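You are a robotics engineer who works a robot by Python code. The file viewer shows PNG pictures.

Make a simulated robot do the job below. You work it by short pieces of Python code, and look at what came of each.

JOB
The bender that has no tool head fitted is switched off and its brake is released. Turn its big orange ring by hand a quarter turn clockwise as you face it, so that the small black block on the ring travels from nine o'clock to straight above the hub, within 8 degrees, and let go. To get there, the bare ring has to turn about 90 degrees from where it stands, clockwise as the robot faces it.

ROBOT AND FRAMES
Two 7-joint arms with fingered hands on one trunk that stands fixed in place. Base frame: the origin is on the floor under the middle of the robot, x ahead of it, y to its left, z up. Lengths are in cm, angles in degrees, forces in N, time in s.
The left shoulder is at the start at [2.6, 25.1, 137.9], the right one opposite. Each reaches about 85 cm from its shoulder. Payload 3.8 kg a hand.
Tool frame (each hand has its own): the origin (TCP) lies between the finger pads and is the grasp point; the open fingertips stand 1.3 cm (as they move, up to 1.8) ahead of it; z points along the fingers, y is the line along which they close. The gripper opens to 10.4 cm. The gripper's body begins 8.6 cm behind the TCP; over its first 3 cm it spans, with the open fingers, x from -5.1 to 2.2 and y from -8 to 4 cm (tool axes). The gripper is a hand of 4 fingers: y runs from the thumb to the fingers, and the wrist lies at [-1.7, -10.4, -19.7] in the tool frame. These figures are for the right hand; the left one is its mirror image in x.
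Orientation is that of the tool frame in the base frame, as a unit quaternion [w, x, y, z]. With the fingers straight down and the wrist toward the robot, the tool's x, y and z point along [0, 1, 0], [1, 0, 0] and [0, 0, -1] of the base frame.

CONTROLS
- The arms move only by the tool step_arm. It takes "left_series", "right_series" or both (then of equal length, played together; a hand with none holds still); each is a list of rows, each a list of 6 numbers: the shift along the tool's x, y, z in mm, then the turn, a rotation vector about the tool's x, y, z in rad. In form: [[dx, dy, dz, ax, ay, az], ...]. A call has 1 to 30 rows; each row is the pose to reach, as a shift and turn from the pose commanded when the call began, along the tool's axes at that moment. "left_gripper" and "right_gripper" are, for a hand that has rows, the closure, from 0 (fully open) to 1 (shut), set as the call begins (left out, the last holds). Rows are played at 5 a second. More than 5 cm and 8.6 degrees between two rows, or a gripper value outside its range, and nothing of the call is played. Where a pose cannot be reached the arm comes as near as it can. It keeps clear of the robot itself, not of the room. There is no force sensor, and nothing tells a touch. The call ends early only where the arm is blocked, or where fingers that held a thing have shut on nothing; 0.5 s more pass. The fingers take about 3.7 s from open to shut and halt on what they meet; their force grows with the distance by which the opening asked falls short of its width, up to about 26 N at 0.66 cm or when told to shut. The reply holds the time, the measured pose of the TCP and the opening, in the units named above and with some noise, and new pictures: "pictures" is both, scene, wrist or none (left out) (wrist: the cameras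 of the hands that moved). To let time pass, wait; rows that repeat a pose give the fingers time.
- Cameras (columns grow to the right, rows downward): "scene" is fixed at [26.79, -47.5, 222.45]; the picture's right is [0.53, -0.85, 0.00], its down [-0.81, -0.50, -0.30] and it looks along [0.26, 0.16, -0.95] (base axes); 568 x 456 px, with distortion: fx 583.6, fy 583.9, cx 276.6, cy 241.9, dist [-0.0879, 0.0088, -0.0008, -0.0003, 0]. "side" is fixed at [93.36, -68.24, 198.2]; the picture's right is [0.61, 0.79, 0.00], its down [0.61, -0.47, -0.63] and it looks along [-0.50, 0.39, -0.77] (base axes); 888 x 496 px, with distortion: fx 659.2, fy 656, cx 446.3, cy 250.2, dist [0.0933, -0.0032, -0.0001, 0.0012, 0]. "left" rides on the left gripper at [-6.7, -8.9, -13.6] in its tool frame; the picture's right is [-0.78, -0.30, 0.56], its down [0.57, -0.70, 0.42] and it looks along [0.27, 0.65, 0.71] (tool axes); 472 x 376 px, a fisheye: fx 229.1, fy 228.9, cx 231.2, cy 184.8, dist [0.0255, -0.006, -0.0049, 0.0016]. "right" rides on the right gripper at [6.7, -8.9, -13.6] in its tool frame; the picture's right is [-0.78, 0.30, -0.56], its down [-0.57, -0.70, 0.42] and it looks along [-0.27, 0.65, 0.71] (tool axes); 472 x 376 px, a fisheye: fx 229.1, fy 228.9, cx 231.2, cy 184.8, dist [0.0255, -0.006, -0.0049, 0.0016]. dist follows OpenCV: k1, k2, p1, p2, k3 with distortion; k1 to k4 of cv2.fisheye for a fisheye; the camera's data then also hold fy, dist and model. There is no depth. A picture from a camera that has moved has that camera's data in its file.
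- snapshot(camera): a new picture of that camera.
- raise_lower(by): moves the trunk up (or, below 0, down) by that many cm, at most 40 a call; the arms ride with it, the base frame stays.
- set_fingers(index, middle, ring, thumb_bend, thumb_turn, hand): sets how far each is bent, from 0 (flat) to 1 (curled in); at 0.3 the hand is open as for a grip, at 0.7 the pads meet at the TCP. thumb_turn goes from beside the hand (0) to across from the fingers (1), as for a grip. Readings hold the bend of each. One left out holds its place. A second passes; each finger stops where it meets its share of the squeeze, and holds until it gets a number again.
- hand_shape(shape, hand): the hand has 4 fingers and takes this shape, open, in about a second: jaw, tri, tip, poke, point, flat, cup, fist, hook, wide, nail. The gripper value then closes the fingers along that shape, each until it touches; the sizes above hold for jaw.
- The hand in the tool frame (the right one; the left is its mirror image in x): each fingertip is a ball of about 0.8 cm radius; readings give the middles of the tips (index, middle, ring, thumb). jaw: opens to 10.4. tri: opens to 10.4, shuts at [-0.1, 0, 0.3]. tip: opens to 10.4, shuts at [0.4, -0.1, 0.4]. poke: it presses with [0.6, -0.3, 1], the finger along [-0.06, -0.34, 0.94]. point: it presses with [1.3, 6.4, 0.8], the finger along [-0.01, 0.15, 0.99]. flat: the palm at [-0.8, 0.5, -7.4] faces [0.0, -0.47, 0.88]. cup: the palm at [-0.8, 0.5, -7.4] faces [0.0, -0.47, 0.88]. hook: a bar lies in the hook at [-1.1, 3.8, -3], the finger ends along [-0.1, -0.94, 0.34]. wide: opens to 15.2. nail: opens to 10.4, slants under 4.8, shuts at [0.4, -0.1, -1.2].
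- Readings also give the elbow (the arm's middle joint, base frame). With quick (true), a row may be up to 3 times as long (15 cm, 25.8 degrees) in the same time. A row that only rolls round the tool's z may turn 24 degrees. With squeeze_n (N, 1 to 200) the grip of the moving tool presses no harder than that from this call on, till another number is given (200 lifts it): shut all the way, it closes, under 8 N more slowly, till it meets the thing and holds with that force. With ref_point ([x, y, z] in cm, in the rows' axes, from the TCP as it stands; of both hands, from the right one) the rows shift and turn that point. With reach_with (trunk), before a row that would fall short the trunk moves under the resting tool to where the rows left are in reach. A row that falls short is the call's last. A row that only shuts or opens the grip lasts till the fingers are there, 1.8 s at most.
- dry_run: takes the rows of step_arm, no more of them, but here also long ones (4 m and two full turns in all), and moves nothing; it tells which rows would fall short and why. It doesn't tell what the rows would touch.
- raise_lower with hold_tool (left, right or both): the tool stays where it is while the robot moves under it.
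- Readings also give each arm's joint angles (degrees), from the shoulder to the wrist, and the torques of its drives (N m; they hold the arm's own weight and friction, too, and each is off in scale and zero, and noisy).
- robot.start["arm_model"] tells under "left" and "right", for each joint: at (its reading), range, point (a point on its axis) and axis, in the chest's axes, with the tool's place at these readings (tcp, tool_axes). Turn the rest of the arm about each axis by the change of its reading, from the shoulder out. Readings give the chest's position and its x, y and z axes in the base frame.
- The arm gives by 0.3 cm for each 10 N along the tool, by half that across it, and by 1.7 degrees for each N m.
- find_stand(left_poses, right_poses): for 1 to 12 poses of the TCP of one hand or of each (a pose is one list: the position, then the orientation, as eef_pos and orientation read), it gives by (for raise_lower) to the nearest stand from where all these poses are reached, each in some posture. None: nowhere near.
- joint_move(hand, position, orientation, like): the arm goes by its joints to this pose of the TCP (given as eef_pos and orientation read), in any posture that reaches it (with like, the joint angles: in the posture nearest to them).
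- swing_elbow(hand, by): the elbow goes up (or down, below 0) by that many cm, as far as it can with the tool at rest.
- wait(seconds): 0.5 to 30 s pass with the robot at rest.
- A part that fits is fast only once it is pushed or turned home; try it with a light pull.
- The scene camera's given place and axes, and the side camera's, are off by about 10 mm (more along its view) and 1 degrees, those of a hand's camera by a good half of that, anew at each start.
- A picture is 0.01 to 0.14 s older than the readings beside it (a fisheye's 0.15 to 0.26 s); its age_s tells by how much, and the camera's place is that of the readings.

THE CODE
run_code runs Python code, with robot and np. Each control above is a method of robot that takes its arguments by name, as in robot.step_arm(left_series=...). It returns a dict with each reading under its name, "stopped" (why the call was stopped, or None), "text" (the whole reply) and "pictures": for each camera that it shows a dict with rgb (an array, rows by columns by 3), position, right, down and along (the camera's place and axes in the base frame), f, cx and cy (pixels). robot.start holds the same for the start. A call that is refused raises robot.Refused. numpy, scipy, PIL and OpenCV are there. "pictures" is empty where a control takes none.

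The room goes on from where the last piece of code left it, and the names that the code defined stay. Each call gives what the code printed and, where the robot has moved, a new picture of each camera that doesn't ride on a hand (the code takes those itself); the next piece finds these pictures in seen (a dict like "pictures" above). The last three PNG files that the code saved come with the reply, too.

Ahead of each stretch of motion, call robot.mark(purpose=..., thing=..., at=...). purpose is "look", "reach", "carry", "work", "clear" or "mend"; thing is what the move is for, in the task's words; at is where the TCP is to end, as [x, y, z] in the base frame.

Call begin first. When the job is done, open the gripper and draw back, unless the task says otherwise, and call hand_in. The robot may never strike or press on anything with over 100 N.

Request:
begin()

```text
The code runs in /workdir/runs/start0.
clock: 0.0
left_eef_pos: [47.54, -8.03, 138.97]
left_orientation: [0.0, 0.707, 0.707, 0.0]
left_finger_gap: 10.36
left_shape: jaw
left_bend: [0.3, 0.3, 0.3, 0.3, 0.98]
left_fingertips: [[-1.29, 5.97, 0.37], [1.16, 6.05, 0.38], [3.51, 5.99, -0.04], [-0.05, -6.04, 0.09]]
left_joint angles: [112.8, 0.1, -77.9, 81.7, 73.0, -99.3, 78.7]
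left_joint torques: [15.05, 1.71, 6.24, -1.02, -0.64, 0.03, -0.15]
left_elbow: [32.39, 22.02, 150.28]
right_eef_pos: [42.67, -44.57, 140.39]
right_orientation: [-0.001, 0.706, 0.708, 0.0]
right_finger_gap: 10.36
right_shape: jaw
right_bend: [0.3, 0.3, 0.3, 0.3, 0.98]
right_fingertips: [[1.23, 5.89, 0.35], [-1.06, 6.02, 0.4], [-3.45, 5.89, 0.0], [0.03, -6.02, 0.14]]
right_joint angles: [6.2, 114.9, 15.8, 105.4, 106.8, -67.6, 22.3]
right_joint torques: [6.31, 8.12, 6.44, -2.99, -0.18, 0.43, 0.04]
right_elbow: [4.25, -53.91, 152.42]
trunk travel left (down, up): [-52.9, 22.7]
chest position: [0.95, -0.17, 137.9]
chest axes: [[0.9998, 0.0, -0.0186], [0.0, 1.0, 0.0017], [0.0186, -0.0017, 0.9998]]
at 0 s; pictures: scene, side
```

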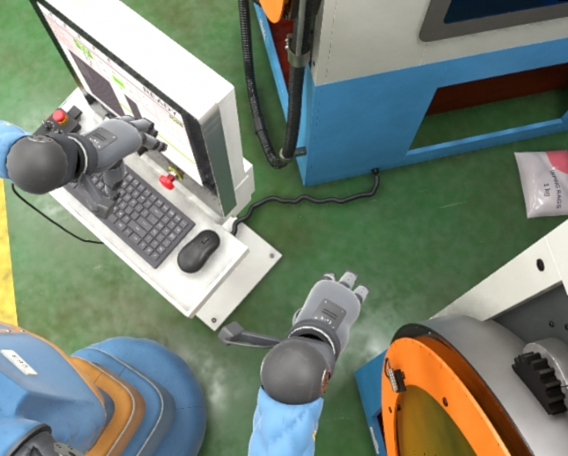

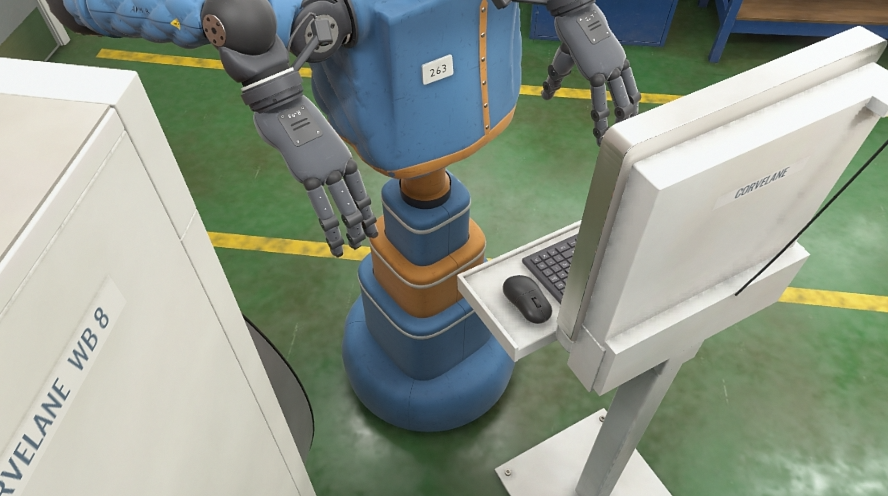

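```python
from PIL import Image
print(robot.start.keys())
print(robot.start['arm_model'])
pics={}
for c in ['scene','side','left','right']:
    r=robot.snapshot(camera=c)
    p=r['pictures'][c]; pics[c]=p
    print(c,{k:v for k,v in p.items() if k!='rgb'})
    im=Image.fromarray(p['rgb']); im.resize((im.width*2,im.height*2),Image.LANCZOS).save(f'{c}0.png')
```

```text
dict_keys(['stopped', 'text', 'clock', 'left_eef_pos', 'left_orientation', 'left_finger_gap', 'left_shape', 'left_bend', 'left_fingertips', 'left_joint angles', 'left_joint torques', 'left_elbow', 'right_eef_pos', 'right_orientation', 'right_finger_gap', 'right_shape', 'right_bend', 'right_fingertips', 'right_joint angles', 'right_joint torques', 'right_elbow', 'trunk travel left (down, up)', 'chest position', 'chest axes', 'pictures', 'arm_model'])
{'left': {'at': [112.82, 0.11, -77.92, 81.74, 73.03, -99.3, 78.73], 'range': [[-66.0, 170.0], [-23.0, 147.0], [-147.0, 147.0], [2.0, 144.0], [-164.0, 164.0], [-115.0, 115.0], [-172.0, 172.0]], 'point': [[1.66, 18.4, 0.05], [1.66, 25.3, 0.04], [10.57, 25.32, 3.81], [31.11, 22.49, 13.19], [34.35, 13.71, 16.62], [35.42, -5.86, 21.66], [38.82, -5.87, 17.34]], 'axis': [[0.0, -1.0, 0.0017], [-0.3901, 0.0016, 0.9208], [-0.9208, -0.0026, -0.3901], [0.3818, -0.2108, -0.8999], [-0.0532, 0.967, -0.2491], [-0.771, -0.1983, -0.6051], [-0.6176, 0.0015, 0.7865]], 'slides': [False, False, False, False, False, False, False], 'tcp': [46.26, -7.59, 2.23], 'tool_axes': [[-0.0014, 1.0, -0.003], [0.9998, 0.0014, 0.0199], [0.0199, -0.0029, -0.9998]]}, 'right': {'at': [6.21, 114.92, 15.83, 105.36, 106.8, -67.6, 22.25], 'range': [[-66.0, 170.0], [-23.0, 147.0], [-147.0, 147.0], [2.0, 144.0], [-164.0, 164.0], [-115.0, 115.0], [-172.0, 172.0]], 'point': [[1.66, -17.93, 0.11], [1.66, -24.83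, 0.12], [1.21, -33.59, 4.19], [2.91, -53.7, 14.72], [12.15, -52.85, 18.36], [30.52, -45.74, 22.98], [33.92, -45.74, 18.66]], 'axis': [[0.0, -1.0, 0.0017], [-0.9939, -0.0002, -0.1106], [-0.0466, -0.9062, 0.4204], [-0.3676, 0.4069, 0.8363], [0.908, 0.3515, 0.2281], [0.2988, -0.9248, 0.2356], [0.6177, -0.0008, -0.7865]], 'slides': [False, False, False, False, False, False, False], 'tcp': [41.35, -44.08, 3.54], 'tool_axes': [[-0.0011, 1.0, -0.0019], [0.9998, 0.0011, 0.02], [0.02, -0.0018, -0.9998]]}}
scene {'position': array([ 26.79, -47.5 , 222.45]), 'right': array([ 0.5265, -0.8502,  0.    ]), 'down': array([-0.8104, -0.5018, -0.3023]), 'along': array([ 0.257 ,  0.1592, -0.9532]), 'f': 583.6, 'cx': 276.6, 'cy': 241.9, 'fy': 583.9, 'dist': array([-0.0879,  0.0088, -0.0008, -0.0003,  0.    ]), 'model': 'radial', 'age_s': 0.044}
side {'position': array([ 93.36, -68.24, 198.2 ]), 'right': array([0.6123, 0.7906, 0.    ]), 'down': array([ 0.6113, -0.4734, -0.6342]), 'along': array([-0.5014,  0.3883, -0.7732]), 'f': 659.2, 'cx': 446.3, 'cy': 250.2, 'fy': 656.0, 'dist': array([ 0.0933, -0.0032, -0.0001,  0.0012,  0.    ]), 'model': 'radial', 'age_s': 0.037}
left {'position': array([ 38.78, -14.83, 152.65]), 'right': array([-0.2954, -0.776 , -0.5572]), 'down': array([-0.7031,  0.5715, -0.4231]), 'along': array([ 0.6468,  0.2668, -0.7145]), 'f': 229.1, 'cx': 231.2, 'cy': 184.8, 'fy': 228.9, 'dist': array([ 0.0255, -0.006 , -0.0049,  0.0016]), 'model': 'fisheye', 'age_s': 0.181}
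right {'position': array([ 34.02, -37.92, 153.9 ]), 'right': array([ 0.2966, -0.7768,  0.5556]), 'down': array([-0.7009, -0.5721, -0.4258]), 'along': array([ 0.6486, -0.2631, -0.7142]), 'f': 229.1, 'cx': 231.2, 'cy': 184.8, 'fy': 228.9, 'dist': array([ 0.0255, -0.006 , -0.0049,  0.0016]), 'model': 'fisheye', 'age_s': 0.23}
at 0 s; pictures: side0.png, left0.png, right0.png
```

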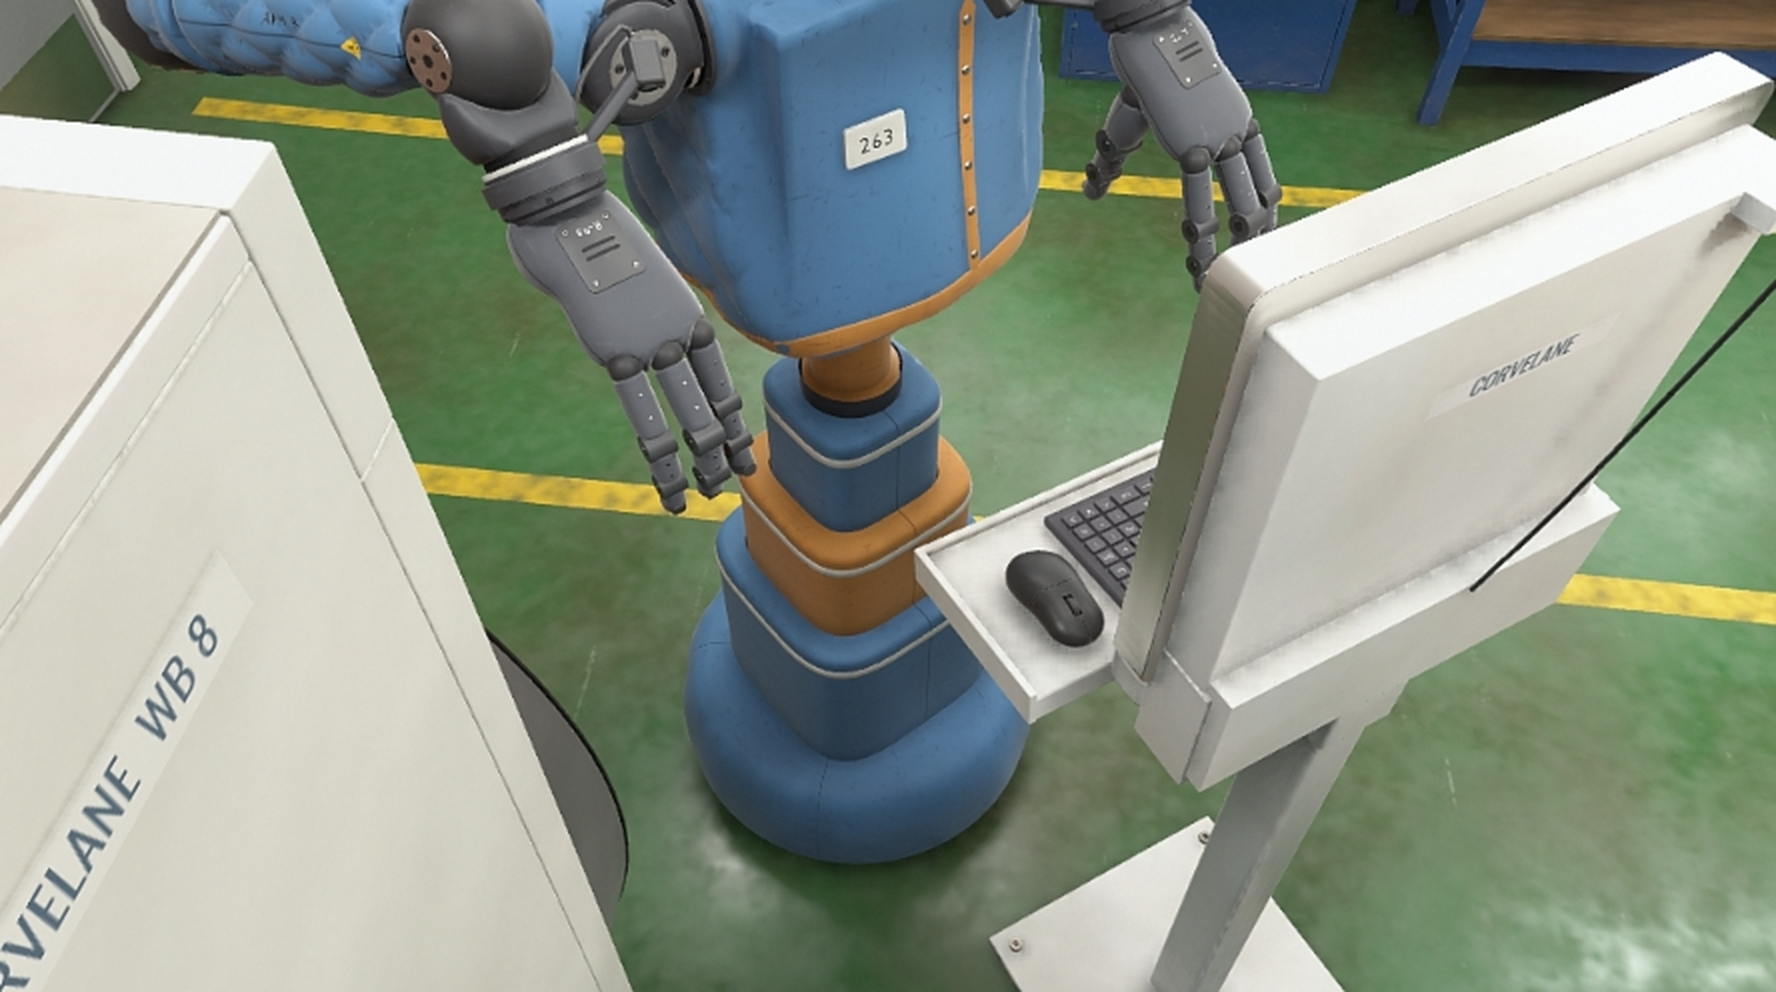

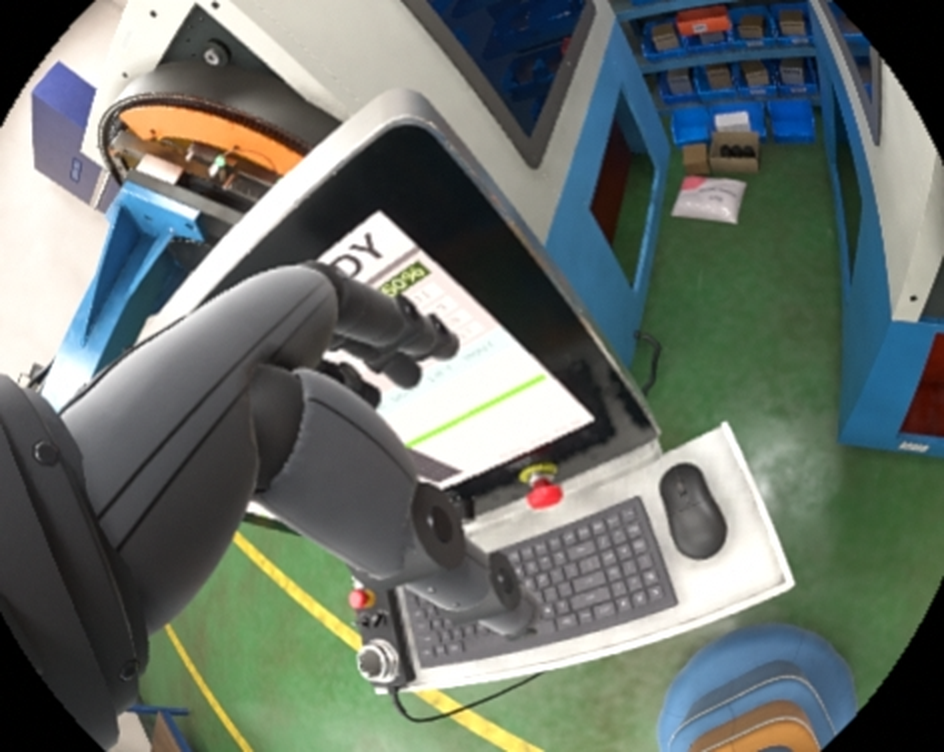

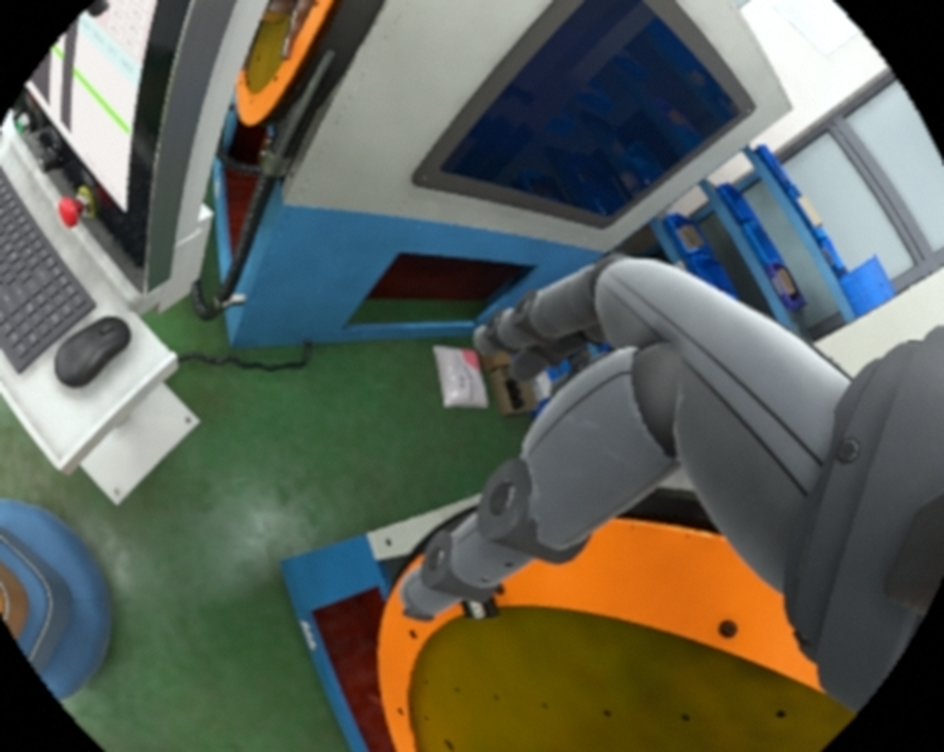

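```python
def crop(p,box,s,name):
    im=Image.fromarray(p['rgb']).crop(box); im=im.resize((im.width*s,im.height*s),Image.BICUBIC); im.save(name)
crop(pics['scene'],(330,260,568,456),5,'a.png')
crop(pics['right'],(130,220,472,376),4,'b.png')
crop(pics['left'],(20,0,200,130),6,'c.png')
```

```text
at 0 s; pictures: a.png, b.png, c.png
```

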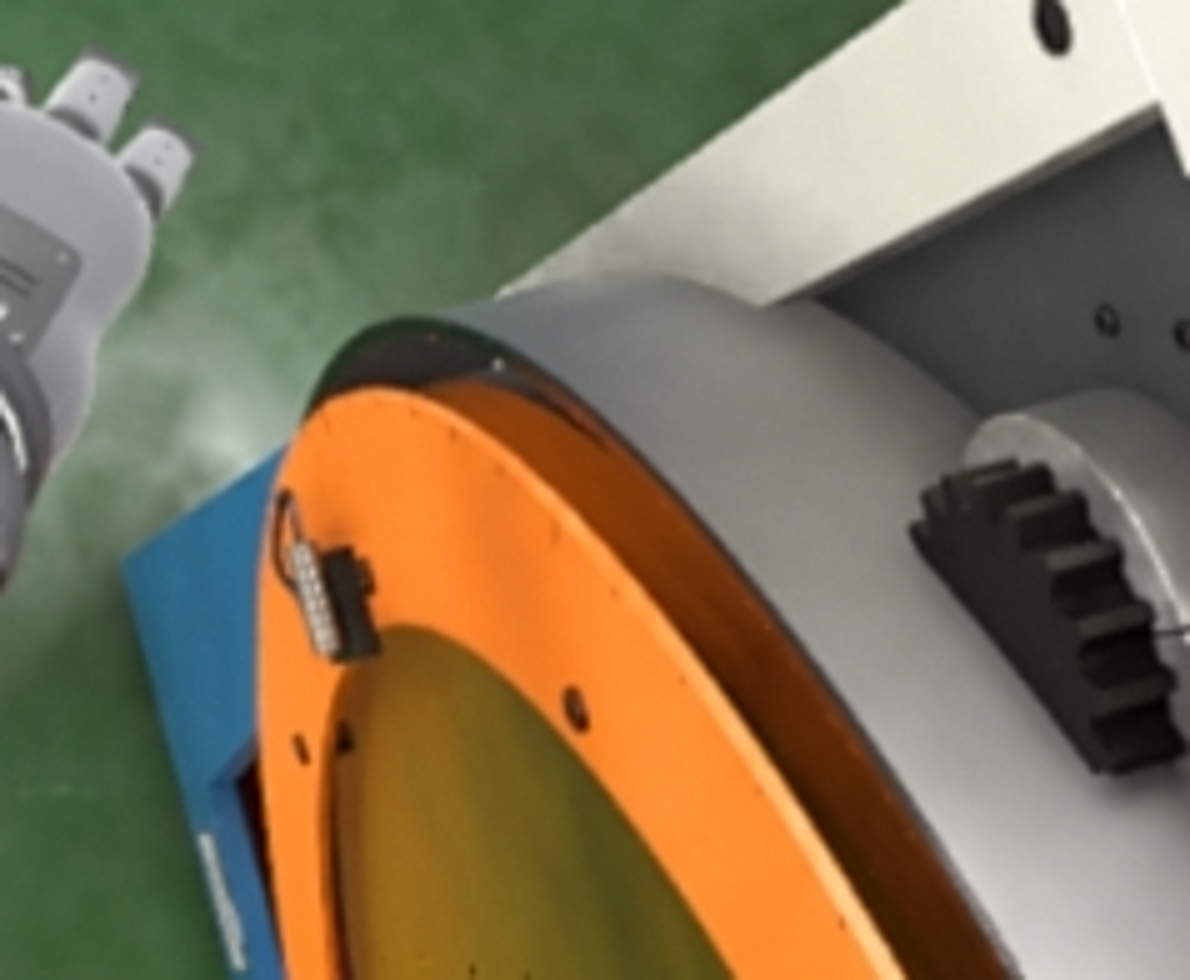

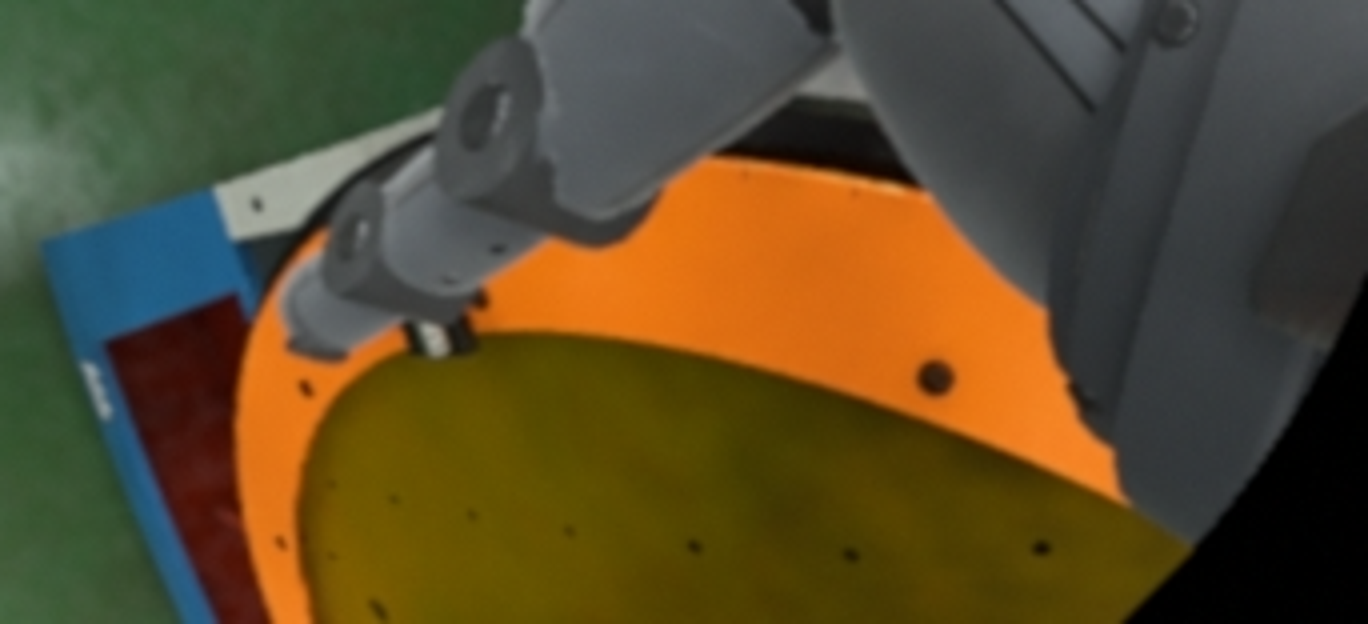

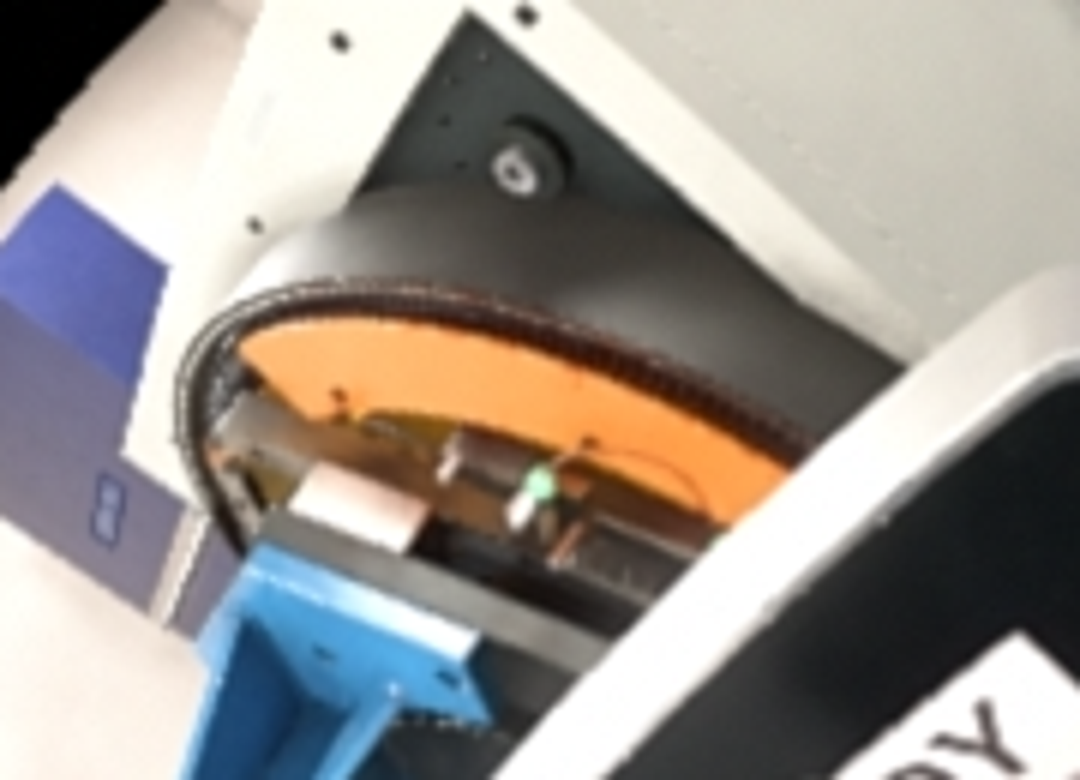

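```python
import cv2
from scipy.spatial.transform import Rotation as Rot
from scipy.optimize import least_squares
np.set_printoptions(precision=2,suppress=True,linewidth=160)
def KK(p): return np.array([[p['f'],0,p['cx']],[0,p['fy'],p['cy']],[0,0,1.]])
def RR(p): return np.array([p['right'],p['down'],p['along']]).T
def ray(p,uv):
    uv=np.array(uv,float).reshape(-1,1,2)
    if p['model']=='fisheye':
        x=(uv[:,0,0]-p['cx'])/p['f']; y=(uv[:,0,1]-p['cy'])/p['fy']
        td=np.hypot(x,y); t=td.copy(); k=p['dist']
        for i in range(20):
            t=td/(1+k[0]*t**2+k[1]*t**4+k[2]*t**6+k[3]*t**8)
        d=np.c_[np.sin(t)*x/np.maximum(td,1e-9),np.sin(t)*y/np.maximum(td,1e-9),np.cos(t)]
    else:
        n=cv2.undistortPoints(uv,KK(p),np.array(p['dist'],float))[:,0]
        d=np.c_[n,np.ones(len(n))]
    d=d@RR(p).T
    return d/np.linalg.norm(d,axis=1)[:,None]
def proj(p,P):
    P=np.array(P,float).reshape(-1,3)
    c=(P-p['position'])@RR(p)
    if p['model']=='fisheye':
        r=np.hypot(c[:,0],c[:,1]); t=np.arctan2(r,c[:,2]); k=p['dist']
        td=t*(1+k[0]*t**2+k[1]*t**4+k[2]*t**6+k[3]*t**8)
        return np.c_[p['cx']+p['f']*td*c[:,0]/r,p['cy']+p['fy']*td*c[:,1]/r]
    return cv2.projectPoints(c,np.zeros(3),np.zeros(3),KK(p),np.array(p['dist'],float))[0][:,0]
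def tri(obs):
    A=np.zeros((3,3));b=np.zeros(3);L=[]
    for p,uv in obs:
        d=ray(p,uv)[0];M=np.eye(3)-np.outer(d,d);A+=M;b+=M@p['position'];L.append((M,p['position']))
    X=np.linalg.solve(A,b)
    return X,[round(float(np.linalg.norm(M@(X-o))),2) for M,o in L]
S=pics['scene'];Rg=pics['right'];Sd=pics['side'];Lf=pics['left']
sc=lambda u,v:(330+(u+.5)/5-.5,260+(v+.5)/5-.5)
rc=lambda u,v:(130+(u+.5)/4-.5,220+(v+.5)/4-.5)
for nm,a,b in [('bolt1',(575,710),(935,378)),('bolt2',(366,578),(478,298)),('bolt3',(301,748),(305,388)),('corner',(123,567),(42,243)),('blockA',(381,654),(476,349)),('blockB',(330,660),(440,357)),('label',(207,836),(90,364))]:
    print(nm,tri([(S,sc(*a)),(Rg,rc(*b))]))
print(proj(S,[[42.67+5.9,-44.57+1.23,140.04],[42.67+5.9,-44.57-3.45,140.39]]))
print(proj(Sd,[[42.67+5.9,-44.57+1.23,140.04],[42.67+5.9,-44.57-3.45,140.39]]))
print(proj(Rg,[[42.67+5.9,-44.57+1.23,140.04],[42.67-6.02,-44.57,140.25]]))
```

```text
bolt1 (array([ 41.81, -65.56, 140.25]), [0.3, 0.3])
bolt2 (array([ 45.57, -61.61, 120.29]), [0.29, 0.29])
bolt3 (array([ 41.92, -65.59,  99.33]), [0.3, 0.3])
corner (array([ 58.12, -61.95,   3.92]), [0.47, 0.47])
blockA (array([ 43.86, -63.6 , 118.46]), [0.28, 0.28])
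blockB (array([ 42.91, -62.25, 117.79]), [0.34, 0.34])
label (array([ 44.15, -76.37,   7.36]), [0.27, 0.27])
[[331.1  277.47]
 [359.38 293.47]]
[[380.09 230.76]
 [345.61 247.66]]
[[240.29 171.64]
 [205.44 306.94]]
at 0 s; pictures: none, as the robot has not moved
```

```python
from PIL import ImageDraw
def avg(cam,n=8):
    ps=[robot.snapshot(camera=cam)['pictures'][cam] for i in range(n)]
    p=dict(ps[0]); p['rgb']=np.mean([q['rgb'].astype(float) for q in ps],0).round().astype(np.uint8)
    for k in ['position','right','down','along']: p[k]=np.mean([q[k] for q in ps],0)
    return p
S=avg('scene');Rg=avg('right');Sd=avg('side')
S0=S;Rg0=Rg;Sd0=Sd
so=[(285,950),(266,850),(257,720),(257,600),(272,500),(300,432),(340,396),(380,387),(420,396),(470,425),(540,490),(620,570),(700,665),(780,780),(850,890),(895,970)]
si=[(325,950),(320,850),(322,750),(335,680),(400,622),(440,632),(500,675),(570,745),(640,835),(700,925),(730,975)]
ro=[(270,618),(245,530),(235,440),(243,350),(275,285),(320,235),(720,156),(800,166),(900,186)]
ri=[(310,615),(297,520),(305,445),(335,392),(385,358),(500,332),(580,333),(700,352),(850,395),(1000,453),(1110,503),(1180,538)]
def plane(c,th):
    e=np.array([np.cos(th),np.sin(th),0]); n=np.array([-np.sin(th),np.cos(th),0]); return e,n
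def hit(p,uv,c,n):
    d=ray(p,uv);t=((c-p['position'])@n)/(d@n);return p['position']+d*t[:,None]
def circ(c,th,R,off=0,a=np.linspace(0,2*np.pi,1441)):
    e,n=plane(c,th);return c+off*n+R*(np.cos(a)[:,None]*e+np.sin(a)[:,None]*np.array([0,0,1.]))
def dcurve(p,uv,P):
    c=(P-p['position'])@RR(p); 
    ok=c[:,2]/np.linalg.norm(c,axis=1)>(0.1 if p['model']=='fisheye' else 0.7)
    q=proj(p,P);out=[]
    for u in uv:
        dd=np.linalg.norm(q[:-1]-u,axis=1); dd[~ok[:-1]]=1e9
        i=np.argmin(dd);t=q[i+1]-q[i];t/=np.linalg.norm(t);w=u-q[i]
        out.append(t[0]*w[1]-t[1]*w[0])
    return np.array(out)
def res(x):
    c=x[:3];th=x[3];r=[]
    for p,f,o,i in [(S,sc,so,si),(Rg,rc,ro,ri)]:
        r+=list(dcurve(p,np.array([f(*u) for u in o]),circ(c,th,x[4])))
        r+=list(dcurve(p,np.array([f(*u) for u in i]),circ(c,th,x[5])))
    return np.array(r)
f=least_squares(res,[17.6,-91.5,120,np.radians(47),48,39])
print(f.x,np.degrees(f.x[3]),np.std(f.fun));print(f.fun)
x=f.x;e,n=plane(x[:3],x[3])
for nm,a,b in [('bolt1',(575,710),(935,378)),('bolt2',(366,578),(478,298)),('bolt3',(301,748),(305,388))]:
    for p,u in [(S,sc(*a)),(Rg,rc(*b))]:
        h=hit(p,u,x[:3],n)[0]-x[:3];print(nm,np.hypot(h@e,h[2]),np.degrees(np.arctan2(h[2],h@e)))
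def over(p,curves,s,name,box=None,pts=[]):
    im=Image.fromarray(p['rgb']); box=box or (0,0,im.width,im.height); im=im.crop(box);im=im.resize((im.width*s,im.height*s),Image.BICUBIC);d=ImageDraw.Draw(im)
    for P,col in curves:
        P=np.array(P).reshape(-1,3)
        c=(P-p['position'])@RR(p); ok=c[:,2]/np.linalg.norm(c,axis=1)>(0.1 if p['model']=='fisheye' else 0.7)
        for u in proj(p,P)[ok]:
            X=(u[0]-box[0]+.5)*s;Y=(u[1]-box[1]+.5)*s;k=1 if len(P)>30 else 3;d.ellipse([X-k,Y-k,X+k,Y+k],fill=col)
    im.save(name)
a=np.radians(np.arange(0,360,1.))
cv=[(circ(x[:3],x[3],x[4],0,a),'cyan'),(circ(x[:3],x[3],x[5],0,a),'cyan'),(circ(x[:3],x[3],x[4],-4,a),'red')]
over(S,cv,5,'a.png',(330,260,568,456));over(Rg,cv,4,'b.png',(130,220,472,376));over(Sd,cv,2,'c.png')
```

```text
[ 16.58 -90.37 120.37   0.78  47.04  39.04] 44.56885751770292 1.126373545302225
[ 0.74 -0.48 -0.17 -0.06  0.54  1.31  2.09  1.57  1.08  0.99  1.59  0.33 -0.86 -1.18 -1.48 -1.18  0.41  0.51  0.08 -0.29  0.99  1.41  1.86  1.52  1.41  1.46
  1.63  0.04  0.09  0.08 -0.69  0.12  0.35 -1.53 -1.52 -0.98  0.87  0.83 -0.63 -1.47 -1.22 -1.59 -2.01 -2.06 -1.31 -0.09  0.59  0.68]
bolt1 40.12075308048272 28.90995919457935
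bolt1 40.95362392998457 29.26097118085493
bolt2 40.63692039804937 -1.9432298783067583
bolt2 41.08661868981514 -0.07562279172935488
bolt3 41.205218901483 -31.291502043625968
bolt3 41.201253134724396 -29.565303223622053
at 0 s; pictures: a.png, b.png, c.png
```

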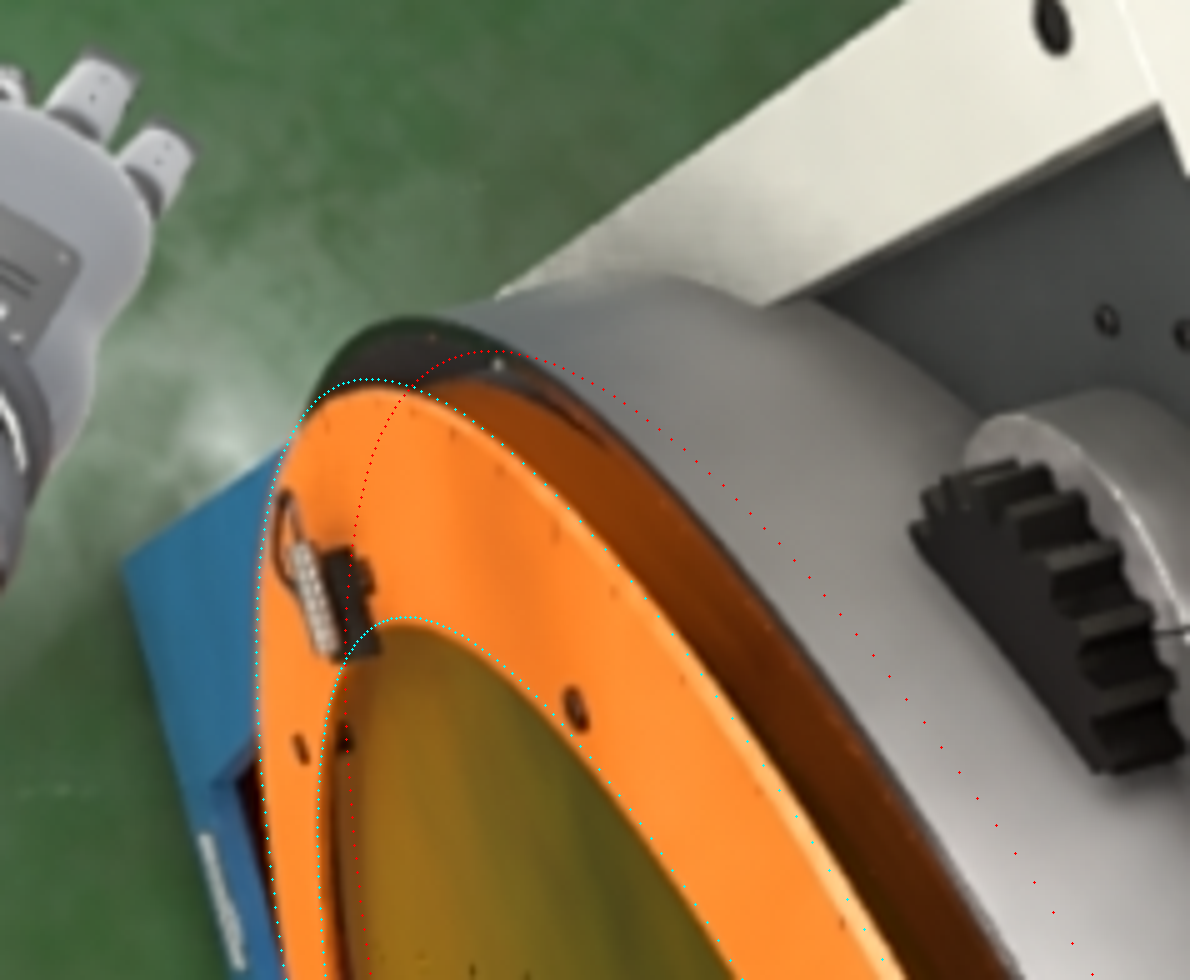

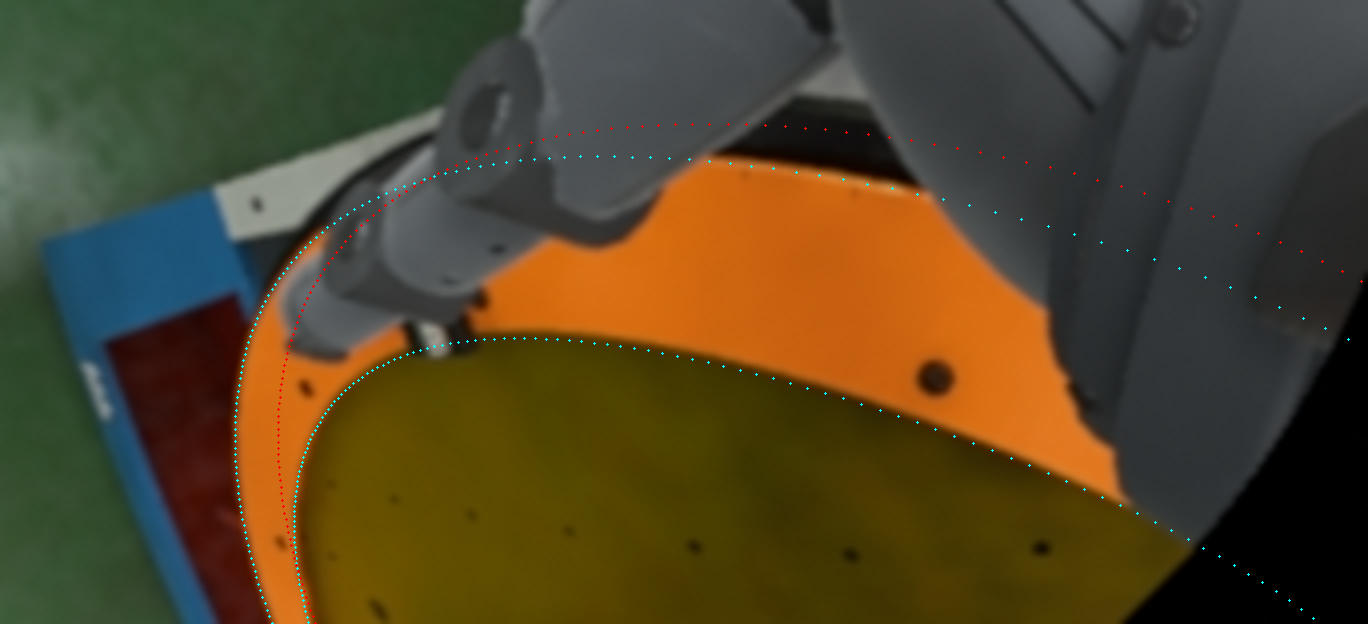

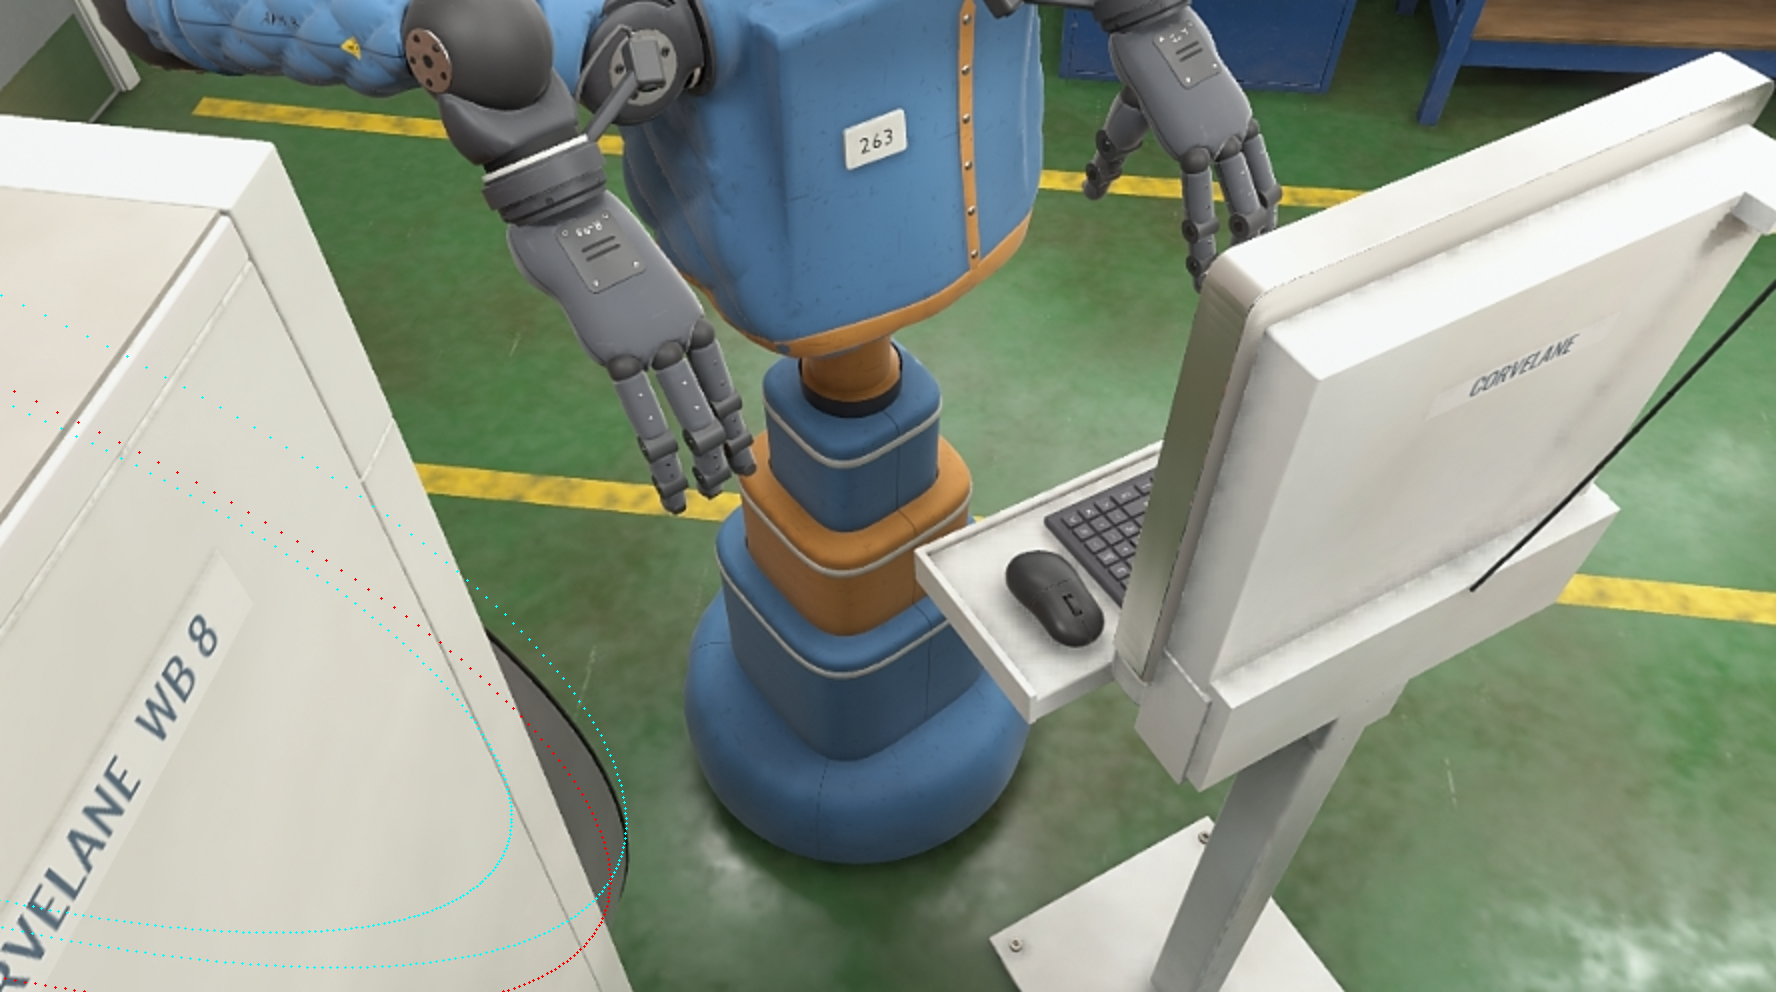

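```python
def cropg(p,box,s,name,g=0.6):
    a=(255*(p['rgb']/255.)**g).astype(np.uint8)
    im=Image.fromarray(a).crop(box); im=im.resize((im.width*s,im.height*s),Image.BICUBIC); im.save(name)
cropg(S,(370,355,450,456),11,'a.png',0.7)
cropg(S,(380,305,500,400),10,'b.png',0.5)
cropg(Rg,(90,0,210,110),9,'c.png',0.6)
```

```text
at 0 s; pictures: a.png, b.png, c.png
```

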